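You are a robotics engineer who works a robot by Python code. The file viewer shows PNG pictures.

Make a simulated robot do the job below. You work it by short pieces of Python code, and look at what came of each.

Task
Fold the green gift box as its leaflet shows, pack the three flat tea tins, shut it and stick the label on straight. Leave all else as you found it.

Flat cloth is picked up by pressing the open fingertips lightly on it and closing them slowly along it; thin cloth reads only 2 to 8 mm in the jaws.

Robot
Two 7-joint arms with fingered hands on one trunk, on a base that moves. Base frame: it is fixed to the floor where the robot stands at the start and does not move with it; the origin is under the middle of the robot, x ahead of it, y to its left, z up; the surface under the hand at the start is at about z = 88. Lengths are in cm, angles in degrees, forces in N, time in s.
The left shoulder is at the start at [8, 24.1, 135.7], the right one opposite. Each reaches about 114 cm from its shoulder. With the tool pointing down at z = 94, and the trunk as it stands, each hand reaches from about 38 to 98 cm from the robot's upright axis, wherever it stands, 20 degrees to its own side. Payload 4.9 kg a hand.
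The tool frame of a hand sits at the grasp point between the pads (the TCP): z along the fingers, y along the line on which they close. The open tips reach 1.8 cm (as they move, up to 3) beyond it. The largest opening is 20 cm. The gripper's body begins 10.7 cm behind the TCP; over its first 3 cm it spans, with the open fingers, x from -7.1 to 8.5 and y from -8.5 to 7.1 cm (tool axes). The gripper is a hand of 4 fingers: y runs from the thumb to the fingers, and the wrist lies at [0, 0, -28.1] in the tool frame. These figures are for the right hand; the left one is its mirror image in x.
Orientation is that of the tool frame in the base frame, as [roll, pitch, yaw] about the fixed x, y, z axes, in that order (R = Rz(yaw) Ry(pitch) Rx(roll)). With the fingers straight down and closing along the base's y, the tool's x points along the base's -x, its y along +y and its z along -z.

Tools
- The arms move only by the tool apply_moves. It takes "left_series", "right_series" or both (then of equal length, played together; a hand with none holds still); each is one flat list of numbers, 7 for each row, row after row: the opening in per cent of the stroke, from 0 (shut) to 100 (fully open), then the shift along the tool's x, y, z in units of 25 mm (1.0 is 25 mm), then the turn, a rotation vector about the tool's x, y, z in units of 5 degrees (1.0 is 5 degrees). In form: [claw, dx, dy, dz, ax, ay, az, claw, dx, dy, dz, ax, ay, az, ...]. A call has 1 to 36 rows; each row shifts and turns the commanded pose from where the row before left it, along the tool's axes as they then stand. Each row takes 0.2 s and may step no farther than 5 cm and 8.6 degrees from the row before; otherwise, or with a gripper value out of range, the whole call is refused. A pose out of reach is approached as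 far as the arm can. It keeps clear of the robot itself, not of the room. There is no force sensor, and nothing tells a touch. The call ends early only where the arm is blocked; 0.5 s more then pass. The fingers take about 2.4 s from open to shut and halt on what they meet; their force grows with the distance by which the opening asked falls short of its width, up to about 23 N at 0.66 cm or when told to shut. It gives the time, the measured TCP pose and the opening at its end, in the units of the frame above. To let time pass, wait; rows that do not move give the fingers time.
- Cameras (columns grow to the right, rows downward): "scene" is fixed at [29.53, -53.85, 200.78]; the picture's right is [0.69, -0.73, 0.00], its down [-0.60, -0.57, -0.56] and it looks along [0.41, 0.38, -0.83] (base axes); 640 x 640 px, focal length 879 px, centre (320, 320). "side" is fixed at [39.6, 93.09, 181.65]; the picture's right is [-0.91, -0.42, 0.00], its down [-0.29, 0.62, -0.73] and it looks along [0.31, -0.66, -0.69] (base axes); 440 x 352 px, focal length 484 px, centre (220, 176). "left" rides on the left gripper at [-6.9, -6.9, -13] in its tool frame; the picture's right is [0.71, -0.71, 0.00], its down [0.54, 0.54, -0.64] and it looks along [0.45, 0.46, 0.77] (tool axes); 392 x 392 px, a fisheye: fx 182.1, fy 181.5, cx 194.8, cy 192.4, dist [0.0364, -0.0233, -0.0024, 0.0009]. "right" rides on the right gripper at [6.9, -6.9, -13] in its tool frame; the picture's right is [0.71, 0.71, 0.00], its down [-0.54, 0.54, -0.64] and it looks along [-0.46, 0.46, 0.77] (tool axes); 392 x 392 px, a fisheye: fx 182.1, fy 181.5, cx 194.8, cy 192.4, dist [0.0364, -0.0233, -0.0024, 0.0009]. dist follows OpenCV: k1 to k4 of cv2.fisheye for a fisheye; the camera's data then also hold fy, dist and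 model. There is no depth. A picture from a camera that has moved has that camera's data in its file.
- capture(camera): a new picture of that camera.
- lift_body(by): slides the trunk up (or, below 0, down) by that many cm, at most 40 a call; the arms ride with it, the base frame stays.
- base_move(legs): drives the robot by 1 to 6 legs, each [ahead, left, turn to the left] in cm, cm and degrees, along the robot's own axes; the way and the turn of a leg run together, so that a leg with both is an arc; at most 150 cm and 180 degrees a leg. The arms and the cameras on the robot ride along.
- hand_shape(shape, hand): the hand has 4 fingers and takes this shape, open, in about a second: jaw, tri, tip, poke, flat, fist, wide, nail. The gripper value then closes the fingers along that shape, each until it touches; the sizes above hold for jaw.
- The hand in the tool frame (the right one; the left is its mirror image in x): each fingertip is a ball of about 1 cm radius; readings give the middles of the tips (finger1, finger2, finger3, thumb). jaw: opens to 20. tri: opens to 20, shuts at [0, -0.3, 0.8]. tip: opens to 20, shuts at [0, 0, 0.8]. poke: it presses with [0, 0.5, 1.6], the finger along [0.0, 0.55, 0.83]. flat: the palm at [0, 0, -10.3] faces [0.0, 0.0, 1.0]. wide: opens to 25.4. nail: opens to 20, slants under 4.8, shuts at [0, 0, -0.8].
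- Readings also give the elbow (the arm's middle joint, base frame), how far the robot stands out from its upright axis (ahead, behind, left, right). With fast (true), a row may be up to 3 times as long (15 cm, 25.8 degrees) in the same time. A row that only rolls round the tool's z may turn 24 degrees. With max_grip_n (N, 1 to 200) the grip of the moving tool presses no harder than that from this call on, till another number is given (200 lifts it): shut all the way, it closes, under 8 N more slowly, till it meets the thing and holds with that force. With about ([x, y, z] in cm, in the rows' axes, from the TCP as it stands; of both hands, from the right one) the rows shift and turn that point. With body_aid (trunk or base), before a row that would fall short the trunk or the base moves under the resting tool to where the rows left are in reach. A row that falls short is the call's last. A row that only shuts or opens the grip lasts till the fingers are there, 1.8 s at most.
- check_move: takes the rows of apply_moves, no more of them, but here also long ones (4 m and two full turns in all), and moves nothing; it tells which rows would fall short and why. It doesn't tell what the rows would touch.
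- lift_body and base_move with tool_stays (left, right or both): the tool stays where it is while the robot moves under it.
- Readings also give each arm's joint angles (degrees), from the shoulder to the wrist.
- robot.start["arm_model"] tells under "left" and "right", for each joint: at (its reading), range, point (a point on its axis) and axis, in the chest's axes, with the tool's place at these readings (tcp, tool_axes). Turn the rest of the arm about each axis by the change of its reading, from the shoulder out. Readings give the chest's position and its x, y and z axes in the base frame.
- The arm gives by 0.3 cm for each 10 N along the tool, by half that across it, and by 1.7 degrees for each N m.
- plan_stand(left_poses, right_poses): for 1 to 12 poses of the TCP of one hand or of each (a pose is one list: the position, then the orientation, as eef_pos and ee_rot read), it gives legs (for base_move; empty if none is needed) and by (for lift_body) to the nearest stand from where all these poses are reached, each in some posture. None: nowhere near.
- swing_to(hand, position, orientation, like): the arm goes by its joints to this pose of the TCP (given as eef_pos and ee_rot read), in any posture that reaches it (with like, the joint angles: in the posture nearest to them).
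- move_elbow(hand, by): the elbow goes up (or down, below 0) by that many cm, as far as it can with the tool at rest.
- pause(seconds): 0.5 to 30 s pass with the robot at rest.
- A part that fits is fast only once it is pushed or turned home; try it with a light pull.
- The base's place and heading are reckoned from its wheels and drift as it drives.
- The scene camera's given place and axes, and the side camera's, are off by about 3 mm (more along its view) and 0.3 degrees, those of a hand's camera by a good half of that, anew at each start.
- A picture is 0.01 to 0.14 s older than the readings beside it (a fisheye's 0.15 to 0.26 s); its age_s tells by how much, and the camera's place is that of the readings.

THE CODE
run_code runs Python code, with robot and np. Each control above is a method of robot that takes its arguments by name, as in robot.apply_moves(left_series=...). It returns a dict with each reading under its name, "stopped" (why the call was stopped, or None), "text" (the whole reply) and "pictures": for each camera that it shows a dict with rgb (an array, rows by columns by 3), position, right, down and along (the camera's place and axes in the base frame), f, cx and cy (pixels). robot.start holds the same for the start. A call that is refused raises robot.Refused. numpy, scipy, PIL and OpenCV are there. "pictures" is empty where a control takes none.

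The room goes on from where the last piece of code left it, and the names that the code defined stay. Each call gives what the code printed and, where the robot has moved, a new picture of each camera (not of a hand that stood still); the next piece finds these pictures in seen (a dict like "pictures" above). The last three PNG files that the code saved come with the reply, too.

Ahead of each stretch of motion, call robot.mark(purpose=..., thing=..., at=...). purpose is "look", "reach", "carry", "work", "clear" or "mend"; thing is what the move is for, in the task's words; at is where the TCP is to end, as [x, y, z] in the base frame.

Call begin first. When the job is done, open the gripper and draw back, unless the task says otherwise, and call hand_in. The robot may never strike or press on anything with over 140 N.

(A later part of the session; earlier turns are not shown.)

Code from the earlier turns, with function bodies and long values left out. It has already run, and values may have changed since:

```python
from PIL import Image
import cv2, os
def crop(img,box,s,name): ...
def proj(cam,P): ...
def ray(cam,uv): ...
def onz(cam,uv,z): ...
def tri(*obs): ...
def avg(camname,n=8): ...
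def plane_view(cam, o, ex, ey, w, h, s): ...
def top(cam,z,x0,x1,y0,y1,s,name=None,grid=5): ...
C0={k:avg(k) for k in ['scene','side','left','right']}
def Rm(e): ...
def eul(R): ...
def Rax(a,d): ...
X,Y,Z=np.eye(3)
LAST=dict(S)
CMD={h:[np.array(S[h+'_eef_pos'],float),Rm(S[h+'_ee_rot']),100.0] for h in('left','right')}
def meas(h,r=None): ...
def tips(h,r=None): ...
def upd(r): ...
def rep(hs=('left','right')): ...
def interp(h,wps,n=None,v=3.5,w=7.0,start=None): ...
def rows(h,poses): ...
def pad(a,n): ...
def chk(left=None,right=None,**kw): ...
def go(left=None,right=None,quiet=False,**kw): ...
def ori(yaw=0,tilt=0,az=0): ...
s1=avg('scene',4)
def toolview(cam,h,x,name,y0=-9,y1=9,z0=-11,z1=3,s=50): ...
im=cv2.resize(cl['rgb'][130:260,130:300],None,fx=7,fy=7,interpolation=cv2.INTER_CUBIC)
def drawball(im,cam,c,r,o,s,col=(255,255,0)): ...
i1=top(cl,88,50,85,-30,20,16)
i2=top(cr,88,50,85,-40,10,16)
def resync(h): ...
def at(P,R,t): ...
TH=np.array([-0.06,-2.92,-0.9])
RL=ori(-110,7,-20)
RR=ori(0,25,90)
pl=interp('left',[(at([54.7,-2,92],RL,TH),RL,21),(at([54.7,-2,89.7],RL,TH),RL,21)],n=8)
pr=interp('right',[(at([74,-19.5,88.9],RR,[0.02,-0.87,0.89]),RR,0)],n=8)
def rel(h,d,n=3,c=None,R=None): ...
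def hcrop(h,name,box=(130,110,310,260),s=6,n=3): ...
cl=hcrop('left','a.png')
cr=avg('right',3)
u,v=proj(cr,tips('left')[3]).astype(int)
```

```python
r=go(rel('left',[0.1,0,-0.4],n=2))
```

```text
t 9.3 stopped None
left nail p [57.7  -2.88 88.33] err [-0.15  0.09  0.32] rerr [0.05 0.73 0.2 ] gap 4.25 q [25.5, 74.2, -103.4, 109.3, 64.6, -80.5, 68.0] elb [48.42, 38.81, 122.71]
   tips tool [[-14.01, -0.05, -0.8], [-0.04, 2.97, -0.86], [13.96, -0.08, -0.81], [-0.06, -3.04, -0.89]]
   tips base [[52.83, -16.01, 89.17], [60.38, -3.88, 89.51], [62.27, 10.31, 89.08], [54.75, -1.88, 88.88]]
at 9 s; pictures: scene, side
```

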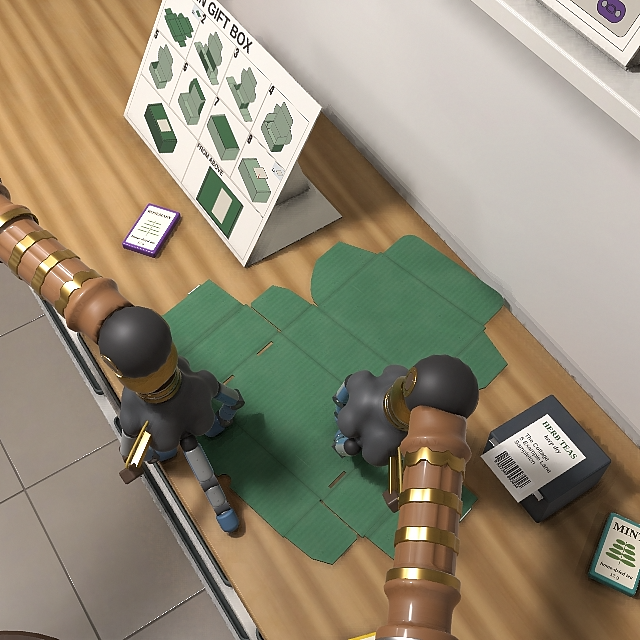

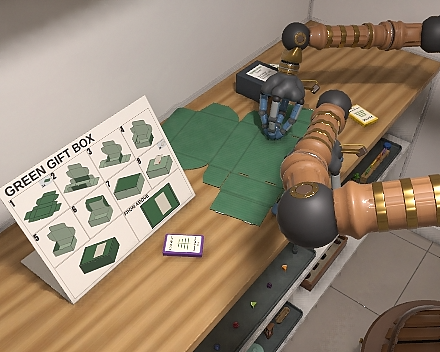

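```python
robot.mark(purpose='work',thing='front wall of the green gift box',at=list(CMD['left'][0]+[1.5,0,0.17]))
p,R,c=CMD['left']
r=go(interp('left',[(p+[0.2,0,0.17],R,c),(p+[1.5,0,0.17],R,c)],n=6))
cl=hcrop('left','a.png')
cr=avg('right',3)
u,v=proj(cr,tips('left')[3]).astype(int); crop(cr['rgb'],(u-45,v-45,min(u+35,392),v+60),9,'b.png')
rep(['right'])
```

```text
t 11.0 stopped None
left nail p [59.12 -3.04 88.52] err [-0.23 -0.07  0.34] rerr [0.19 1.1  0.2 ] gap 4.26 q [25.0, 74.4, -102.4, 107.0, 65.8, -80.5, 65.9] elb [48.49, 38.18, 123.01]
   tips tool [[-14.01, -0.05, -0.8], [-0.04, 2.97, -0.86], [13.96, -0.08, -0.81], [-0.04, -3.28, -0.67]]
   tips base [[54.25, -16.17, 89.36], [61.8, -4.04, 89.68], [63.7, 10.15, 89.27], [55.97, -1.95, 88.85]]
t 11.0 stopped None
right jaw p [ 74.05 -19.18  90.43] err [ 0.03 -0.09  0.36] rerr [-0.  -0.4 -0.4] gap 0.01 q [48.8, 62.0, -83.3, 85.9, 81.8, -79.4, -56.6] elb [37.36, -51.01, 115.46]
   tips tool [[1.02, 0.1, 0.99], [0.01, 0.96, 0.84], [-1.03, 0.13, 0.86], [0.02, -0.86, 0.85]]
   tips base [[73.04, -18.66, 89.57], [74.05, -17.95, 90.07], [75.09, -18.71, 89.71], [74.03, -19.6, 89.3]]
at 11 s; pictures: scene, left, side, a.png, b.png
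```

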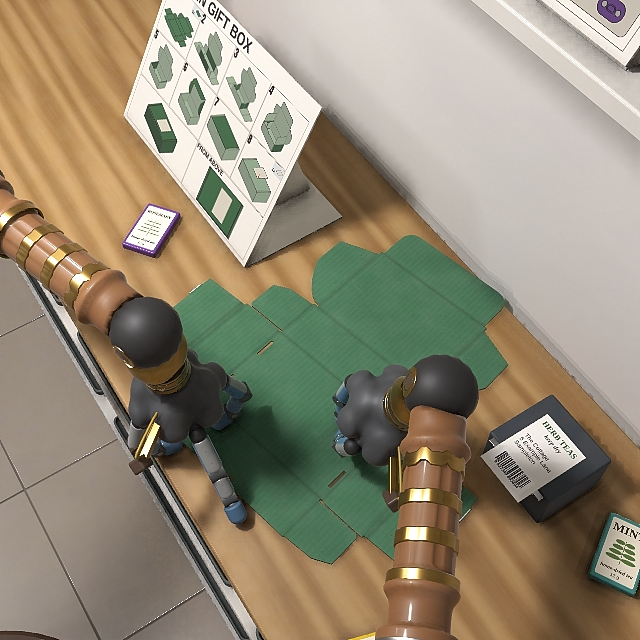

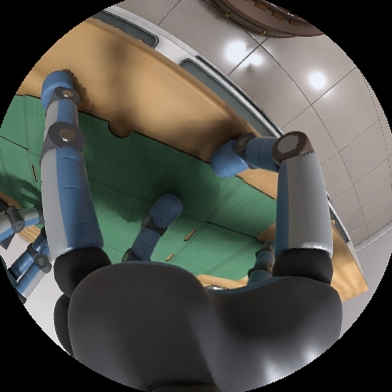

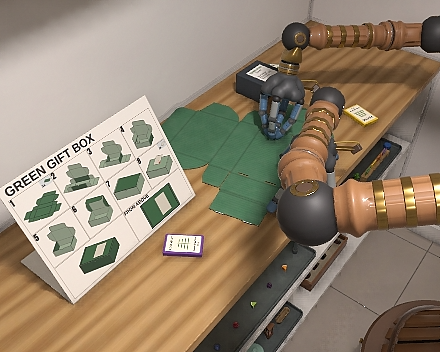

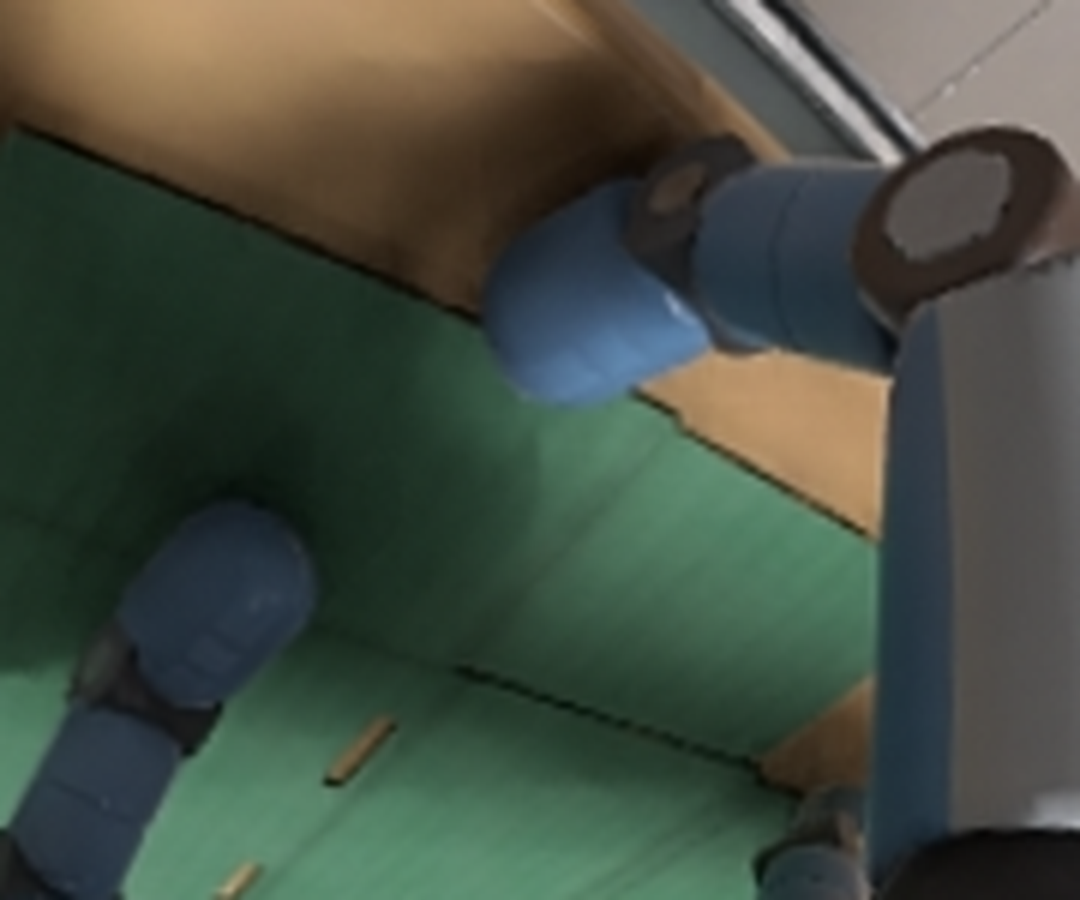

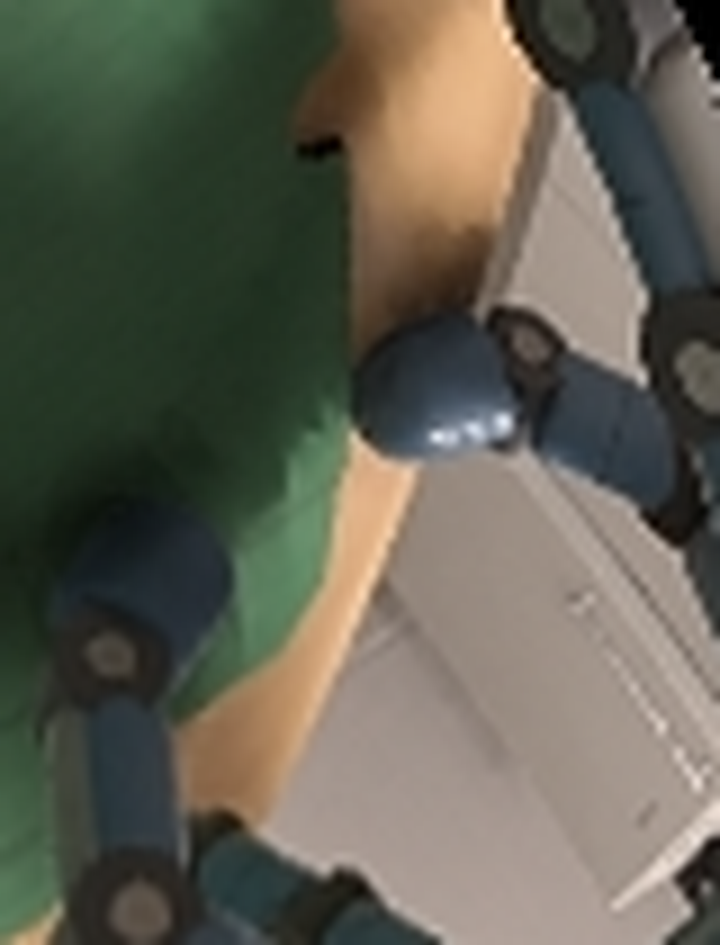

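```python
s2=avg('scene',6)
a=s1['rgb'][470:580,220:380].astype(float); b=s2['rgb'][470:580,220:380].astype(float)
im=np.vstack([np.hstack([a,b]),np.hstack([np.clip(128+3*(b-a),0,255),b*0])]).astype(np.uint8)
crop(im,(0,0,320,220),4,'a.png')
i1=top(cl,88.1,52,68,-25,12,30,grid=1); i2=top(cr,88.1,52,68,-32,5,30,grid=1)
Image.fromarray(np.vstack([i1,i2])).save('c.png')
```

```text
at 11 s; pictures: a.png, c.png
```

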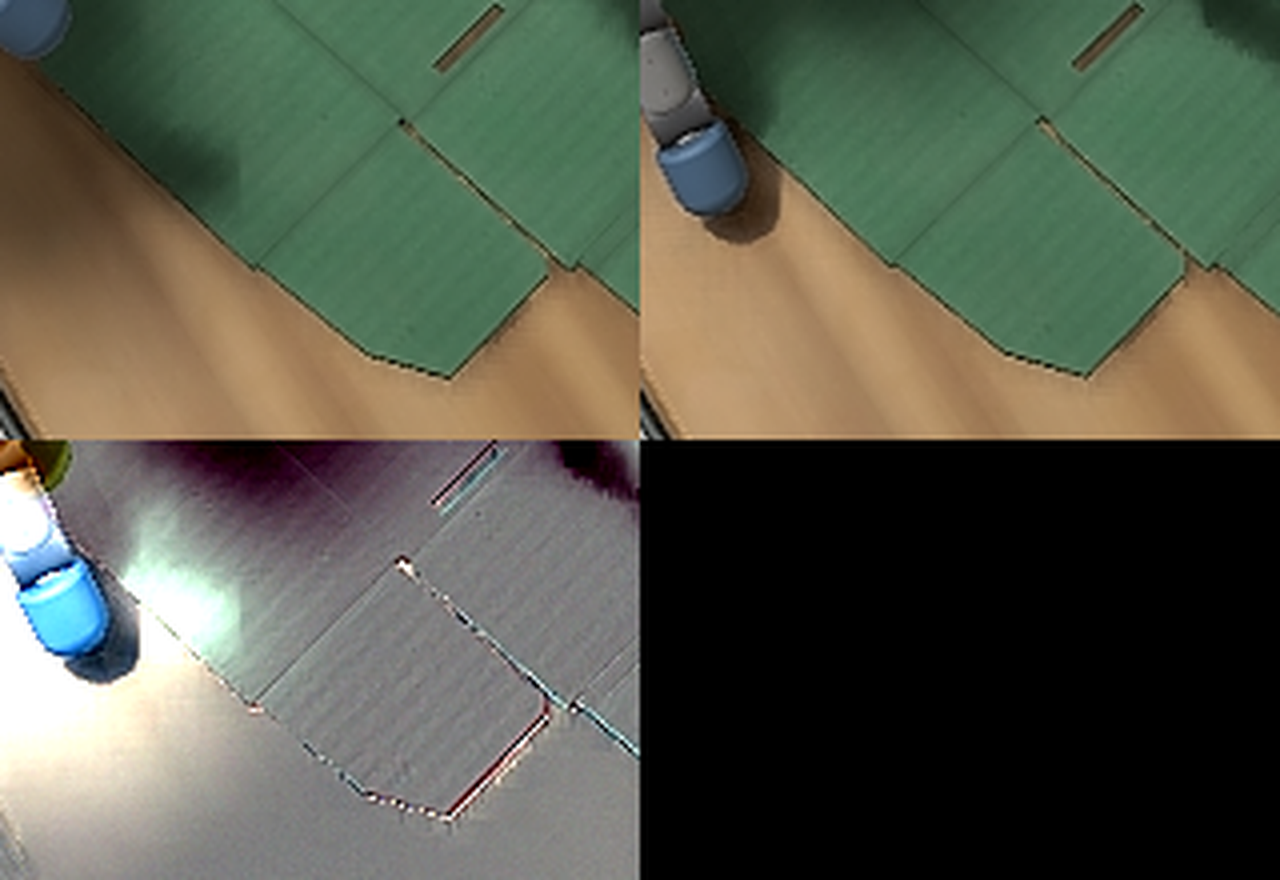

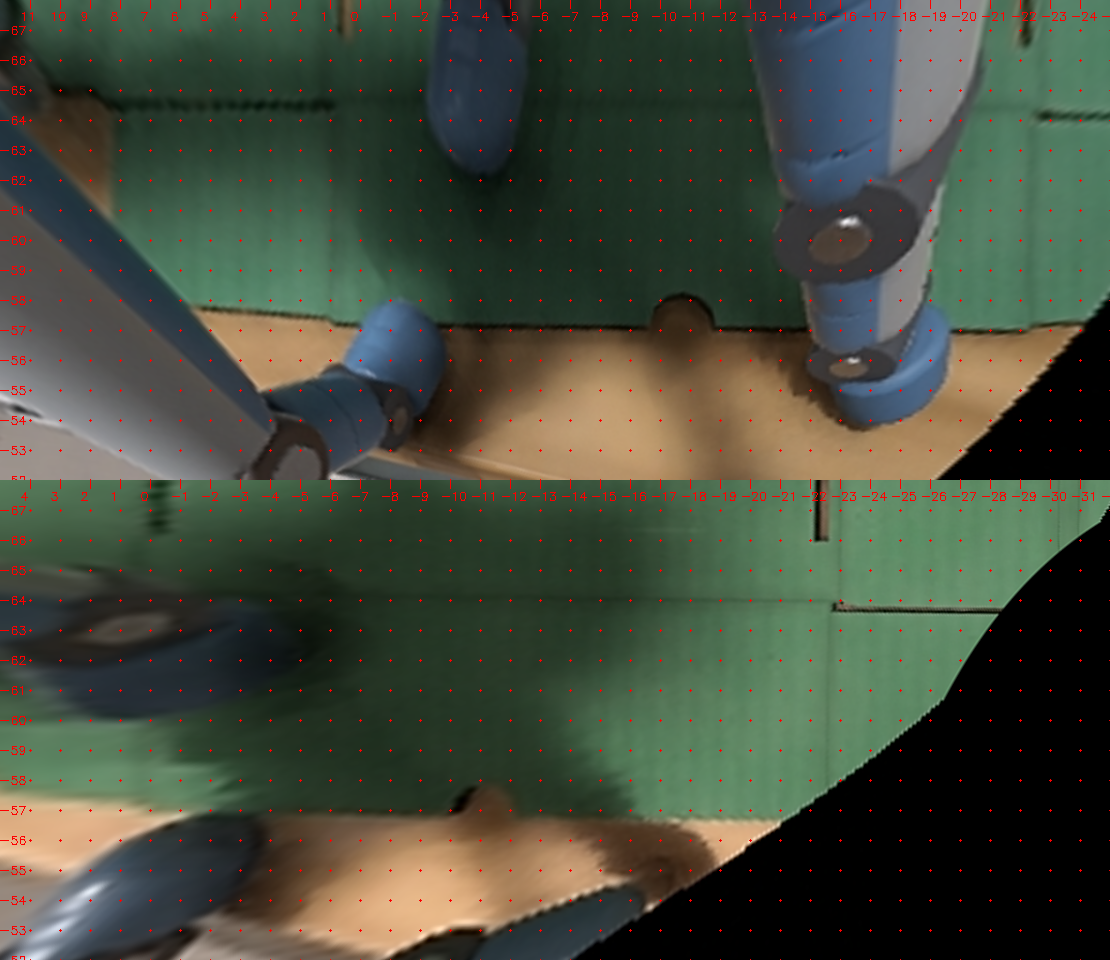

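```python
p,R,c=CMD['left']
pl=[[p+[dx,0,dz],R,c] for dx,dz in[(0,.2),(0,.45),(0.02,.8),(0.08,1.3),(0.16,1.8),(0.22,2.1)]]
r=go(pl,rel('right',[0,0,-0.15],n=2))
cl=hcrop('left','a.png')
cr=avg('right',3)
u,v=proj(cr,tips('left')[3]).astype(int); crop(cr['rgb'],(u-45,v-45,min(u+35,392),v+60),9,'b.png')
```

```text
t 12.6 stopped None
left nail p [59.4  -2.95 90.12] err [-0.17  0.02 -0.16] rerr [0.17 0.47 0.2 ] gap 4.14 q [25.2, 76.1, -101.6, 108.3, 66.7, -80.9, 66.5] elb [48.87, 38.9, 123.92]
   tips tool [[-14.01, -0.05, -0.8], [-0.04, 2.97, -0.86], [13.96, -0.08, -0.81], [-0.01, -3.0, -0.81]]
   tips base [[54.52, -16.08, 90.91], [62.07, -3.95, 91.31], [63.97, 10.24, 90.92], [56.51, -1.92, 90.59]]
right jaw p [ 74.17 -19.18  90.54] err [ 0.15 -0.09  0.62] rerr [-0.  -0.4 -0.4] gap 0.01 q [48.9, 62.1, -83.2, 86.1, 81.9, -79.5, -56.5] elb [37.0, -51.26, 115.05]
   tips tool [[1.02, 0.1, 0.99], [0.01, 0.96, 0.84], [-1.03, 0.13, 0.86], [0.02, -0.86, 0.85]]
   tips base [[73.16, -18.66, 89.68], [74.17, -17.95, 90.18], [75.21, -18.71, 89.82], [74.15, -19.6, 89.41]]
at 13 s; pictures: scene, left, side, a.png, b.png
```

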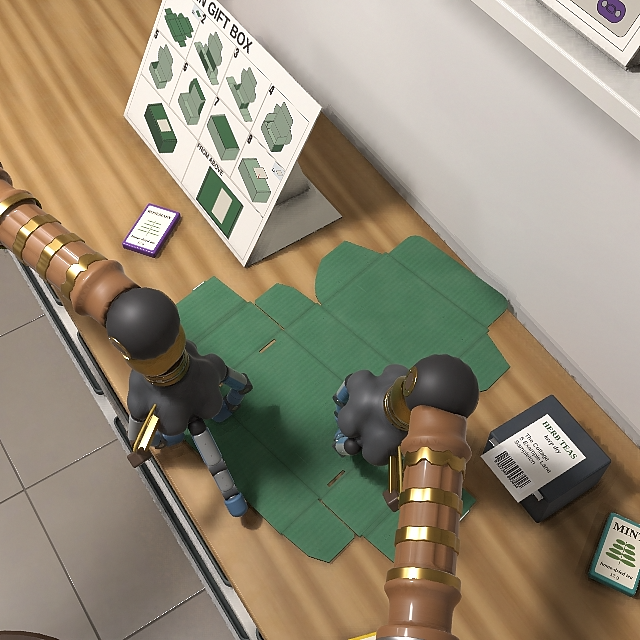

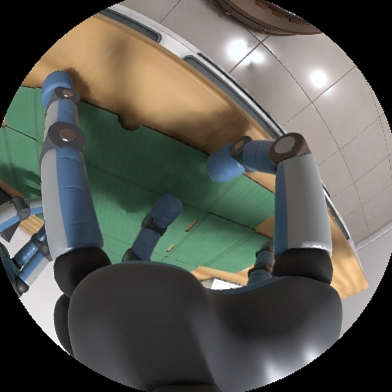

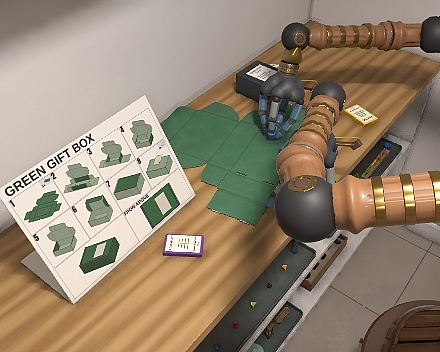

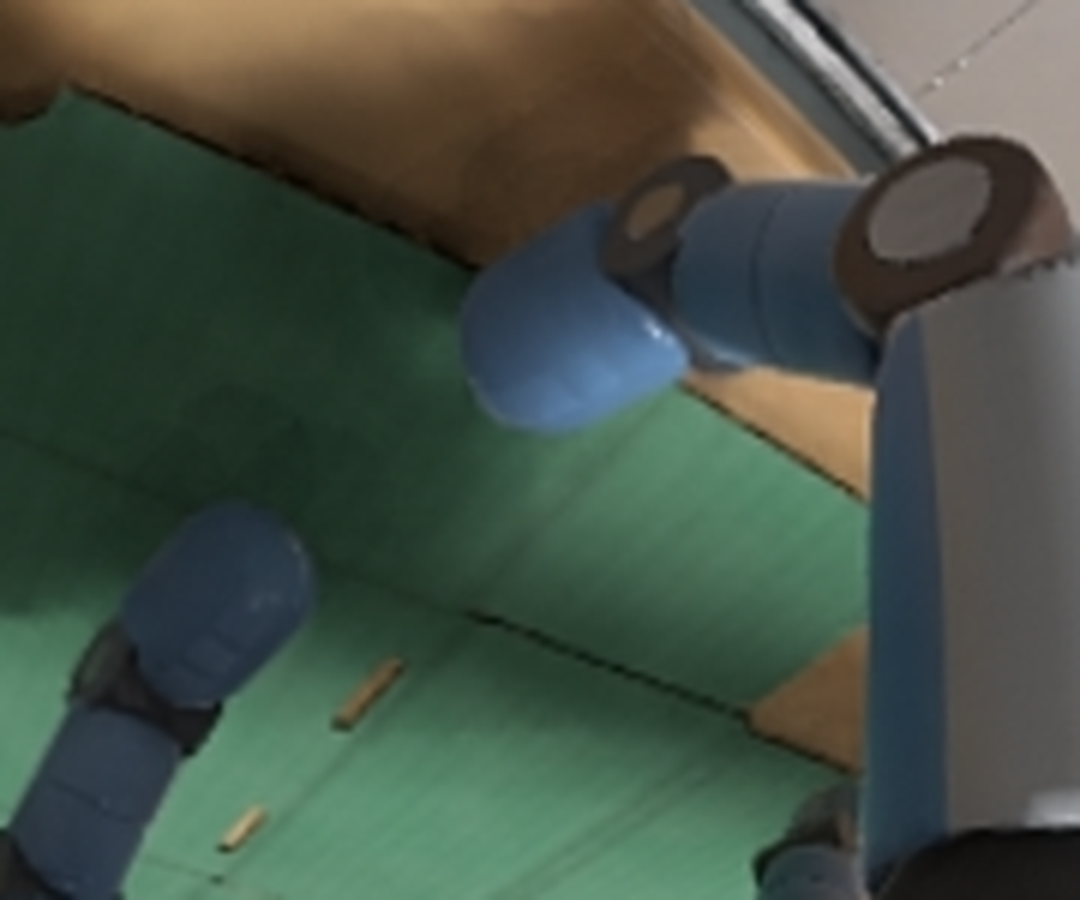

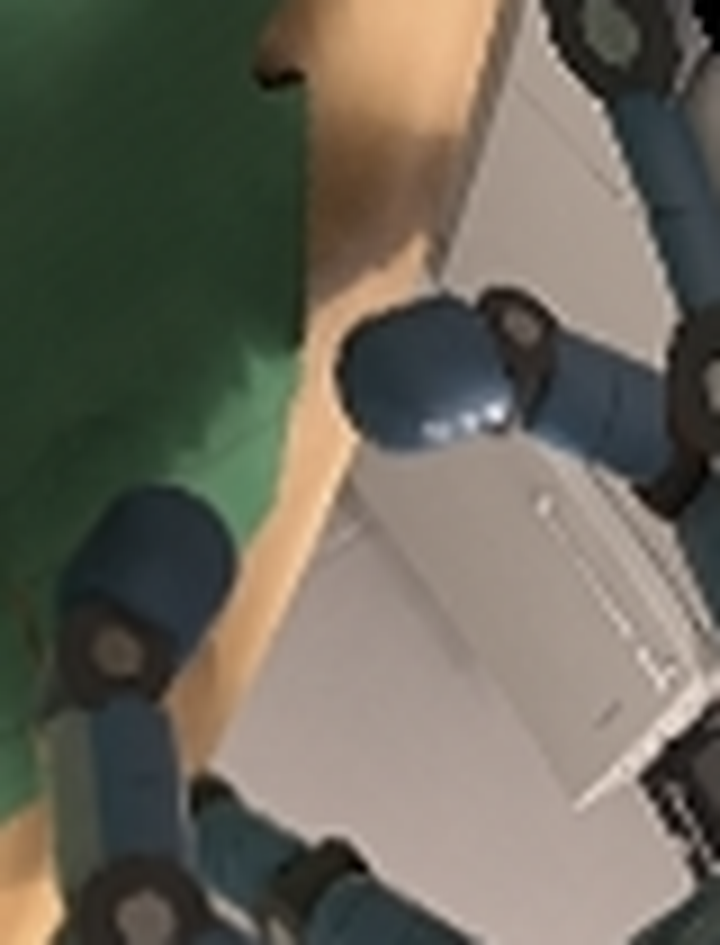

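```python
HIST={'c0':C0}
RL=ori(-92,34,-2)
robot.mark(purpose='mend',thing='front wall of the green gift box',at=[54.5,-17,94])
pl=interp('left',[([57.5,-6,94.5],ori(-105,14,-15),60),([54.5,-16.5,94.5],RL,100)],n=9)
chk(pl)
```

```text
every row is in reach
left fingertips at the last pose, as now bent (base frame): [[53.6, -30.4, 95.1], [56.6, -16.5, 96.8], [54.6, -2.4, 95.1], [51.6, -16.3, 93.4]]
at 13 s; pictures: scene, side
```

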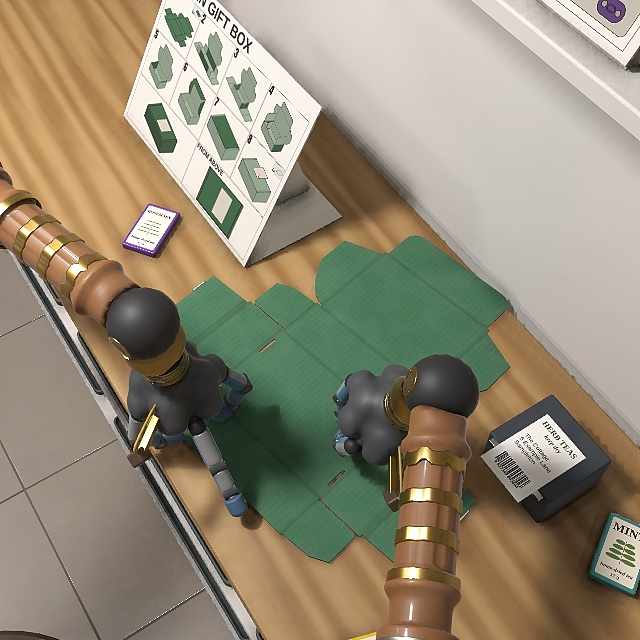

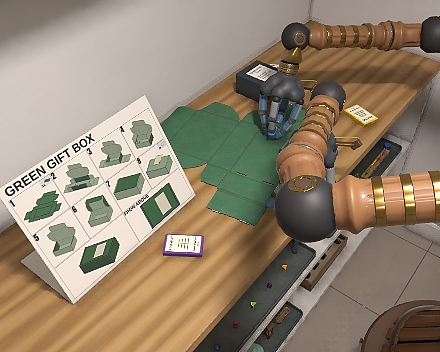

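```python
pl=interp('left',[([57.5,-6,94],ori(-105,14,-15),21),([54.5,-16.5,94.5],RL,21)],n=8)
r=go(pl,quiet=True)
r=upd(robot.hand_shape(shape='poke',hand='left')); CMD['left'][2]=100; rep()
cl=avg('left',3); toolview(cl,'left',-1.2,'a.png',y0=-11,y1=11,z0=-12,z1=4,s=45)
s2=avg('scene',4); top(s2,88.2,45,110,-45,25,14,'b.png')
```

```text
t 16.4 stopped None
left poke p [ 54.51 -16.36  94.53] err [0.01 0.14 0.03] rerr [0.1 0.1 0. ] gap 0.02 q [4.8, 74.0, -102.9, 115.3, 38.1, -98.0, 110.1] elb [50.87, 23.51, 122.57]
   tips tool [[-3.2, -0.01, -3.78], [0.01, 3.32, -3.46], [3.15, -0.04, -3.78], [0.06, 0.18, 0.69]]
   tips base [[52.28, -19.49, 97.66], [55.34, -16.39, 99.25], [52.48, -13.14, 97.65], [55.05, -16.32, 94.06]]
right jaw p [ 74.17 -19.17  90.54] err [ 0.15 -0.08  0.62] rerr [-0.2  0.  -0.4] gap 0.01 q [48.6, 62.2, -83.1, 85.9, 82.0, -79.7, -56.4] elb [37.72, -51.22, 115.46]
   tips tool [[1.02, 0.1, 0.99], [0.01, 0.96, 0.84], [-1.03, 0.13, 0.86], [0.02, -0.86, 0.85]]
   tips base [[73.15, -18.66, 89.68], [74.17, -17.95, 90.18], [75.2, -18.7, 89.81], [74.15, -19.59, 89.41]]
at 16 s; pictures: scene, left, side, a.png, b.png
```

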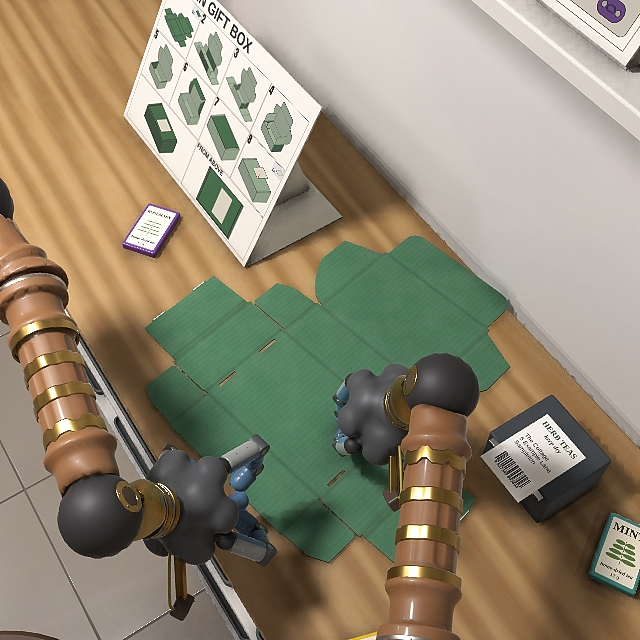

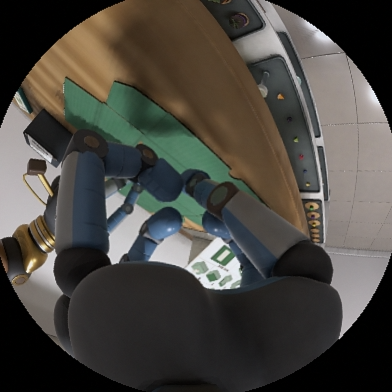

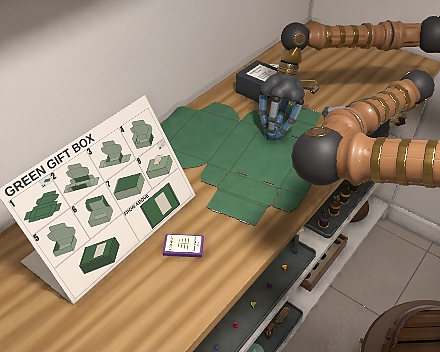

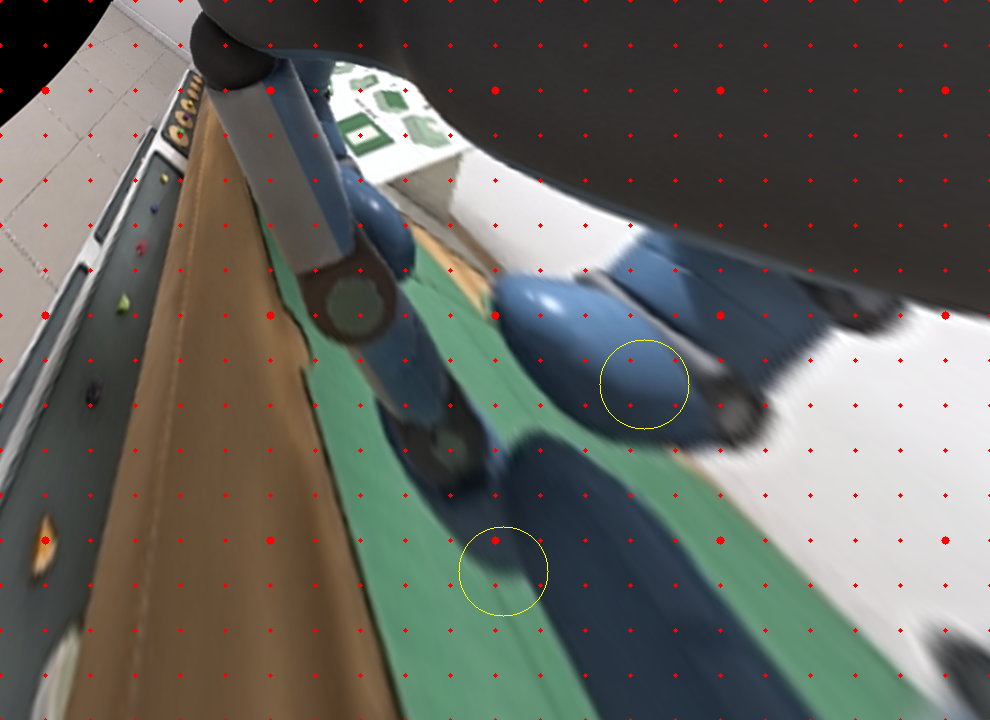

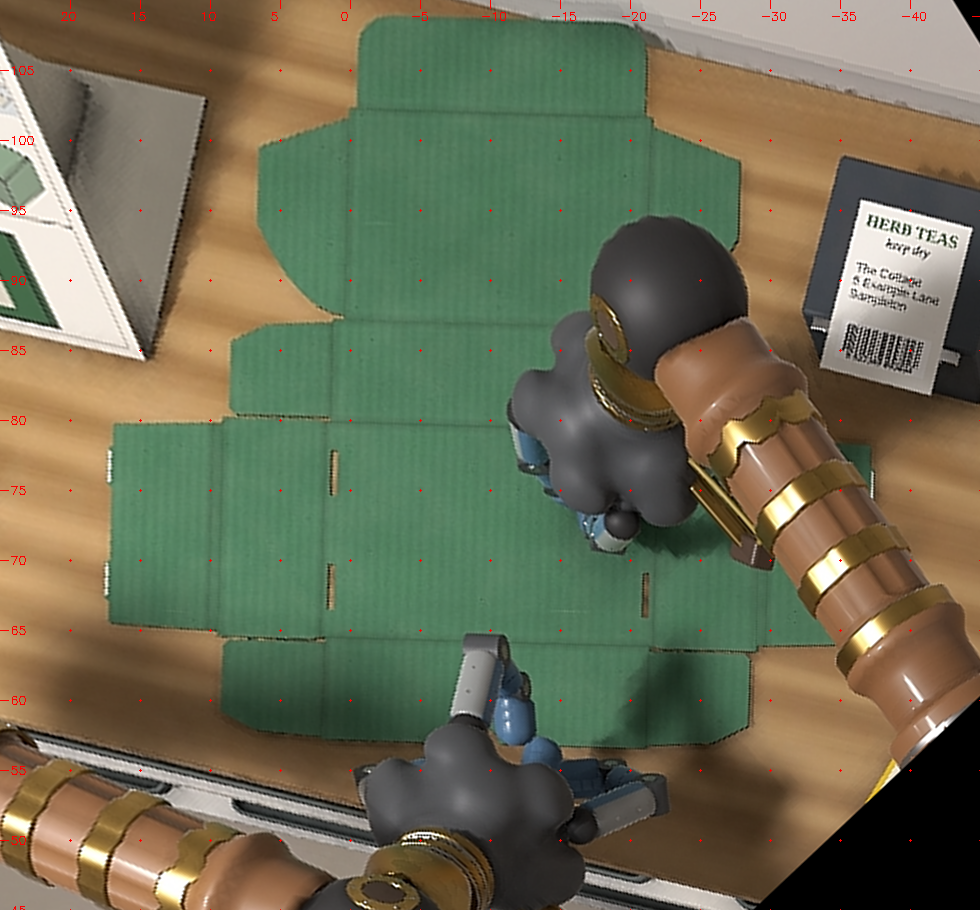

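```python
PKL=np.array([0.06,0.18,0.69])
RL=ori(-91.7,46,-1.7)
pl=interp('left',[(at([55.0,-17.6,90.5],RL,PKL),RL,100),(at([55.2,-17.6,89.6],RL,PKL),RL,100)],n=6)
pl+=[[at([55.2,-17.6,z],RL,PKL),RL,100] for z in(89.2,88.9,88.75)]
robot.mark(purpose='reach',thing='front wall of the green gift box',at=list(pl[-1][0]))
r=go(pl)
cl=hcrop('left','a.png',box=(110,100,290,250))
i1=top(cl,88.1,50,68,-32,0,34,grid=1,name='b.png')
```

```text
t 18.7 stopped None
left poke p [ 54.41 -17.57  89.2 ] err [-0.17  0.07  0.1 ] rerr [ 0.31  0.39 -0.1 ] gap 0.02 q [-0.3, 71.0, -112.4, 111.3, 23.1, -99.4, 117.7] elb [49.79, 20.0, 119.76]
   tips tool [[-3.36, 0.04, -3.84], [-0.02, 3.49, -3.79], [3.35, -0.04, -3.81], [0.03, 0.27, 0.67]]
   tips base [[51.59, -20.86, 91.9], [54.14, -17.61, 94.35], [51.77, -14.15, 91.85], [55.08, -17.56, 88.92]]
at 19 s; pictures: scene, left, side, a.png, b.png
```

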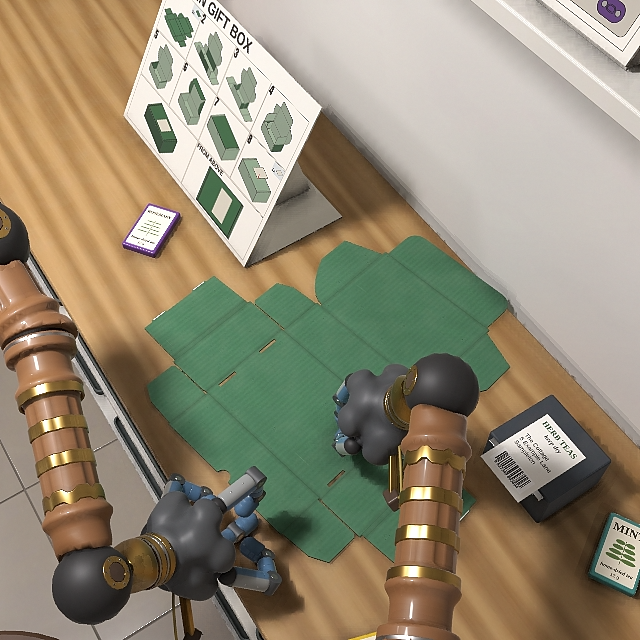

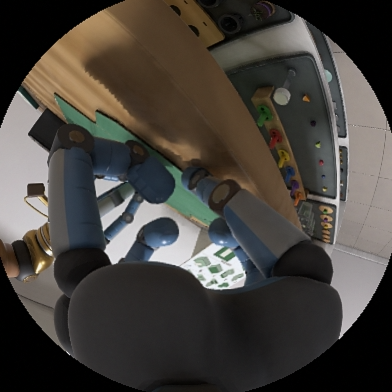

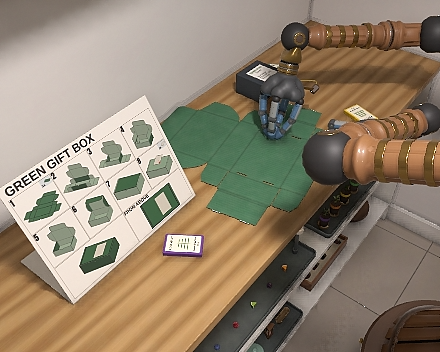

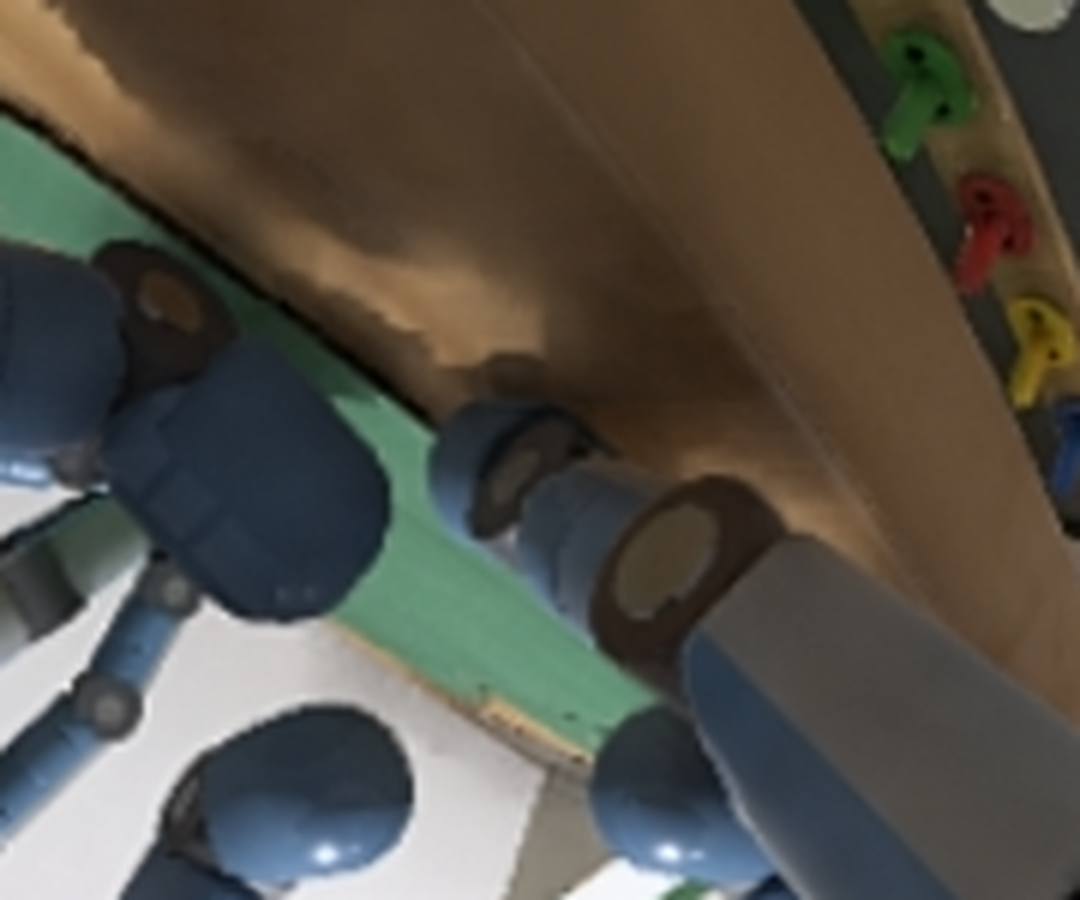

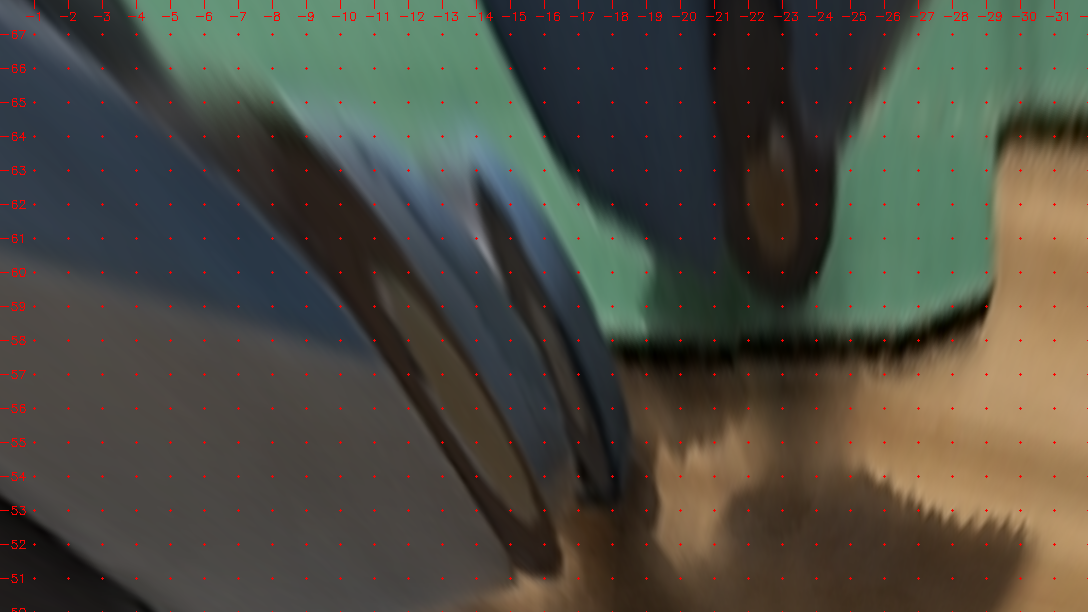

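```python
robot.mark(purpose='work',thing='front wall of the green gift box',at=list(at([56.6,-17.6,88.7],RL,PKL)))
sA=avg('scene',4); crA=avg('right',3)
pl=[[at([x,-17.6,88.7],RL,PKL),RL,100] for x in(55.45,55.8,56.1,56.4,56.6)]
r=go(pl); rep(['right'])
cl=hcrop('left','a.png',box=(110,100,290,250))
sB=avg('scene',4); crB=avg('right',3)
def dif(A,B,box,s,name,g=3):
    a=A['rgb'][box[1]:box[3],box[0]:box[2]].astype(float); b=B['rgb'][box[1]:box[3],box[0]:box[2]].astype(float)
    im=np.hstack([b,np.clip(128+g*(b-a),0,255)]).astype(np.uint8); crop(im,(0,0,im.shape[1],im.shape[0]),s,name)
dif(sA,sB,(130,340,370,600),3,'b.png')
dif(crA,crB,(230,0,392,200),4,'c.png')
```

```text
t 20.2 stopped None
left poke p [ 55.37 -17.81  89.39] err [-0.61 -0.17  0.34] rerr [ 0.12  0.5  -0.2 ] gap 0.02 q [0.0, 71.8, -112.2, 110.5, 23.8, -98.0, 117.1] elb [49.89, 20.59, 120.32]
   tips tool [[-3.36, 0.04, -3.84], [-0.02, 3.49, -3.79], [3.35, -0.04, -3.81], [0.02, 0.1, 0.85]]
   tips base [[52.55, -21.08, 92.1], [55.11, -17.83, 94.54], [52.74, -14.38, 92.04], [56.05, -17.81, 88.87]]
t 20.2 stopped None
right jaw p [ 74.16 -19.17  90.55] err [ 0.14 -0.08  0.63] rerr [-0.2 -0.3 -0.4] gap 0.01 q [48.5, 62.1, -83.1, 85.5, 81.9, -79.6, -56.6] elb [37.33, -50.94, 115.7]
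   tips tool [[1.02, 0.1, 0.99], [0.01, 0.96, 0.84], [-1.03, 0.13, 0.86], [0.02, -0.86, 0.85]]
   tips base [[73.15, -18.66, 89.69], [74.16, -17.95, 90.19], [75.2, -18.7, 89.83], [74.14, -19.59, 89.42]]
at 20 s; pictures: scene, left, side, a.png, b.png, c.png
```

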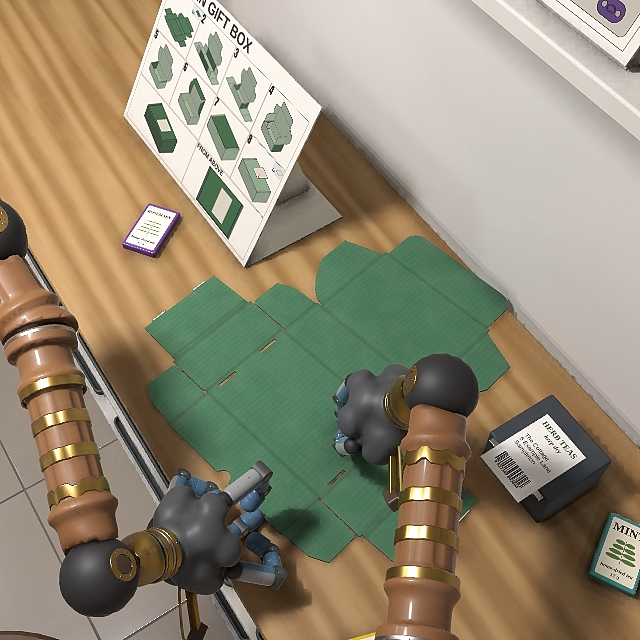

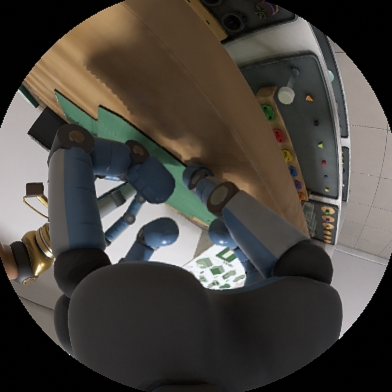

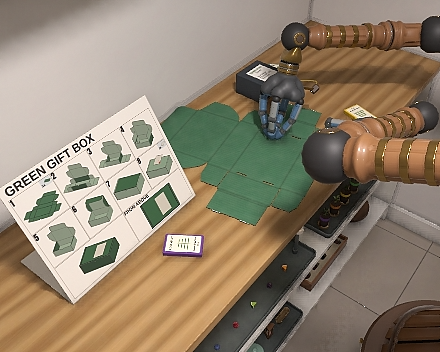

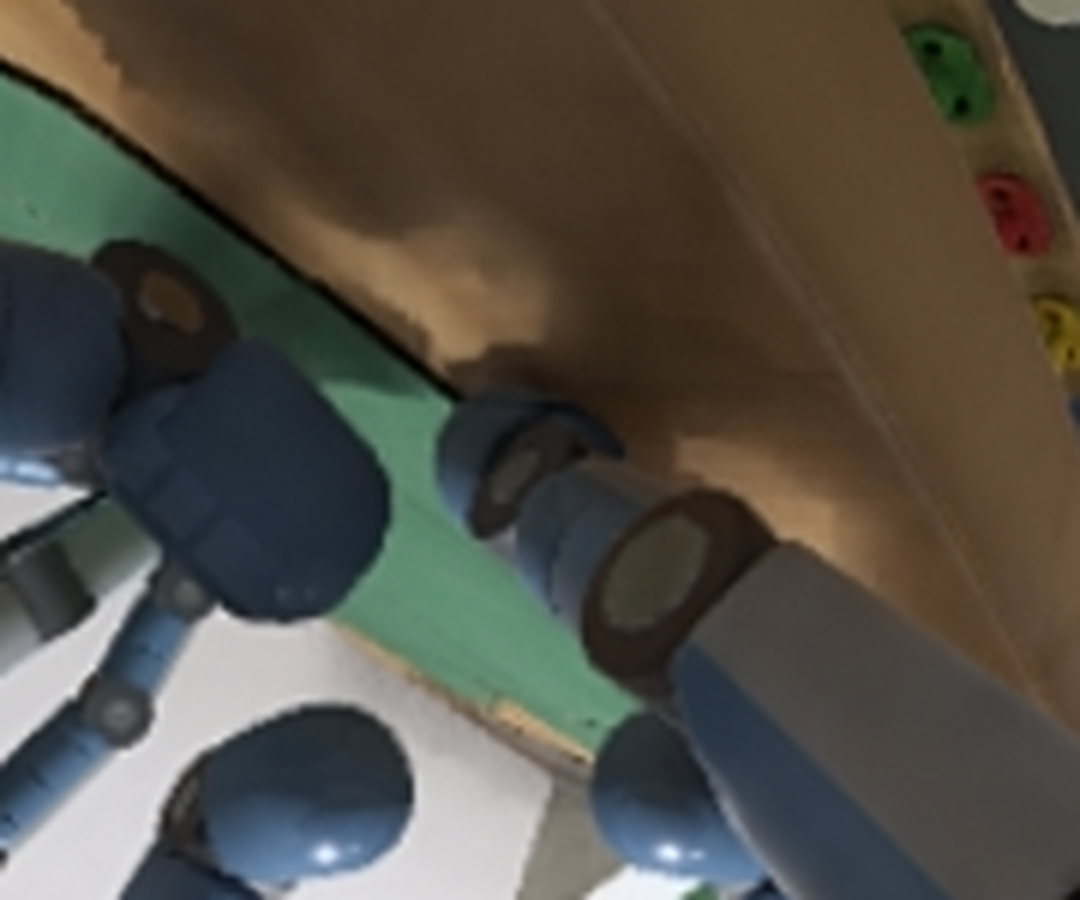

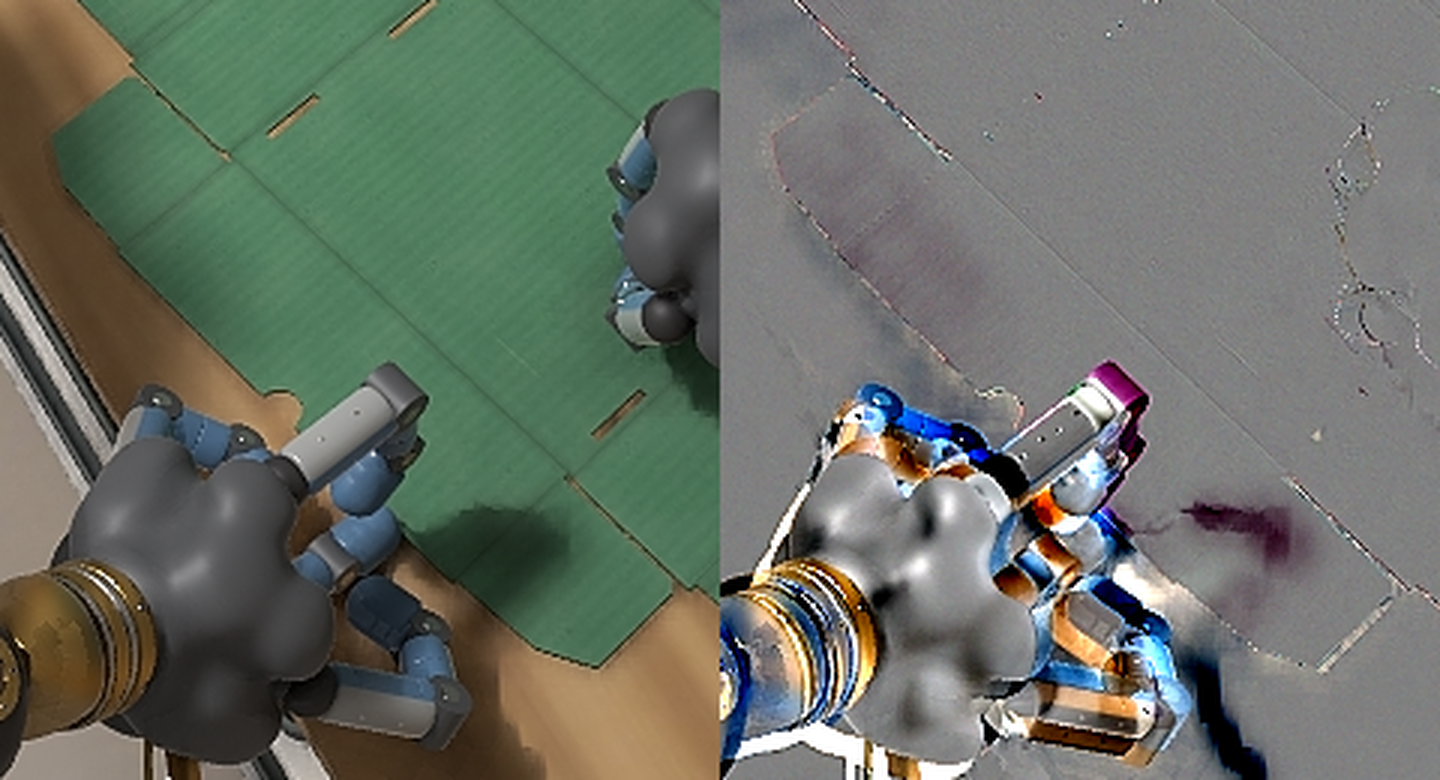

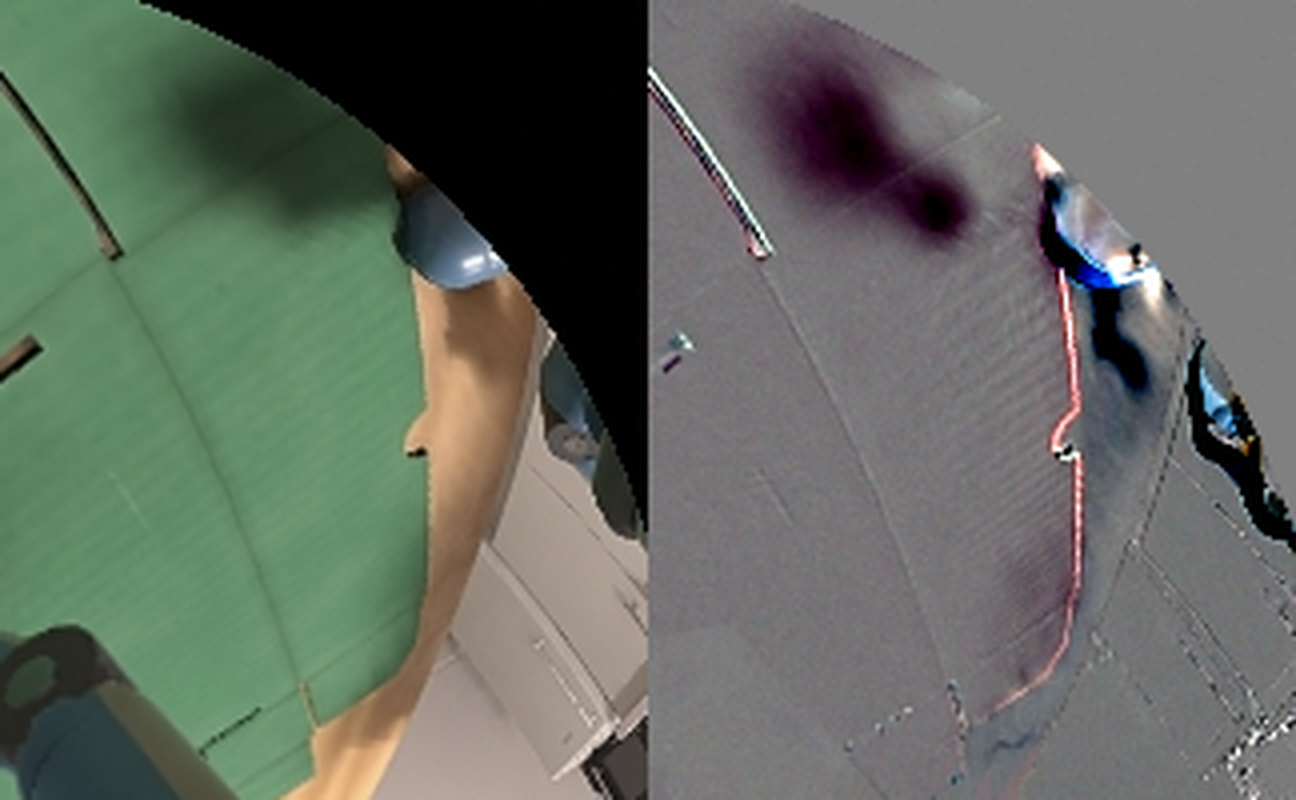

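```python
pl=[[at([x,-17.7,z],RL,PKL),RL,100] for x,z in((56.6,88.9),(56.6,89.1),(56.6,89.35),(56.6,89.7),(56.65,90.1),(56.7,90.5))]
r=go(pl)
cl=hcrop('left','a.png',box=(110,100,290,250))
crC=avg('right',3)
dif(crA,crC,(230,0,392,200),4,'c.png')
```

```text
t 22.0 stopped None
left poke p [ 55.93 -17.61  90.82] err [-0.15  0.13 -0.03] rerr [ 0.32  0.69 -0.1 ] gap 0.02 q [0.4, 72.4, -110.8, 111.4, 24.7, -98.8, 116.1] elb [50.17, 20.35, 121.02]
   tips tool [[-3.36, 0.04, -3.84], [-0.02, 3.49, -3.79], [3.35, -0.04, -3.81], [0.11, -0.89, 1.21]]
   tips base [[53.12, -20.9, 93.53], [55.69, -17.65, 95.97], [53.3, -14.19, 93.49], [56.17, -17.5, 89.34]]
at 22 s; pictures: scene, left, side, a.png, c.png
```

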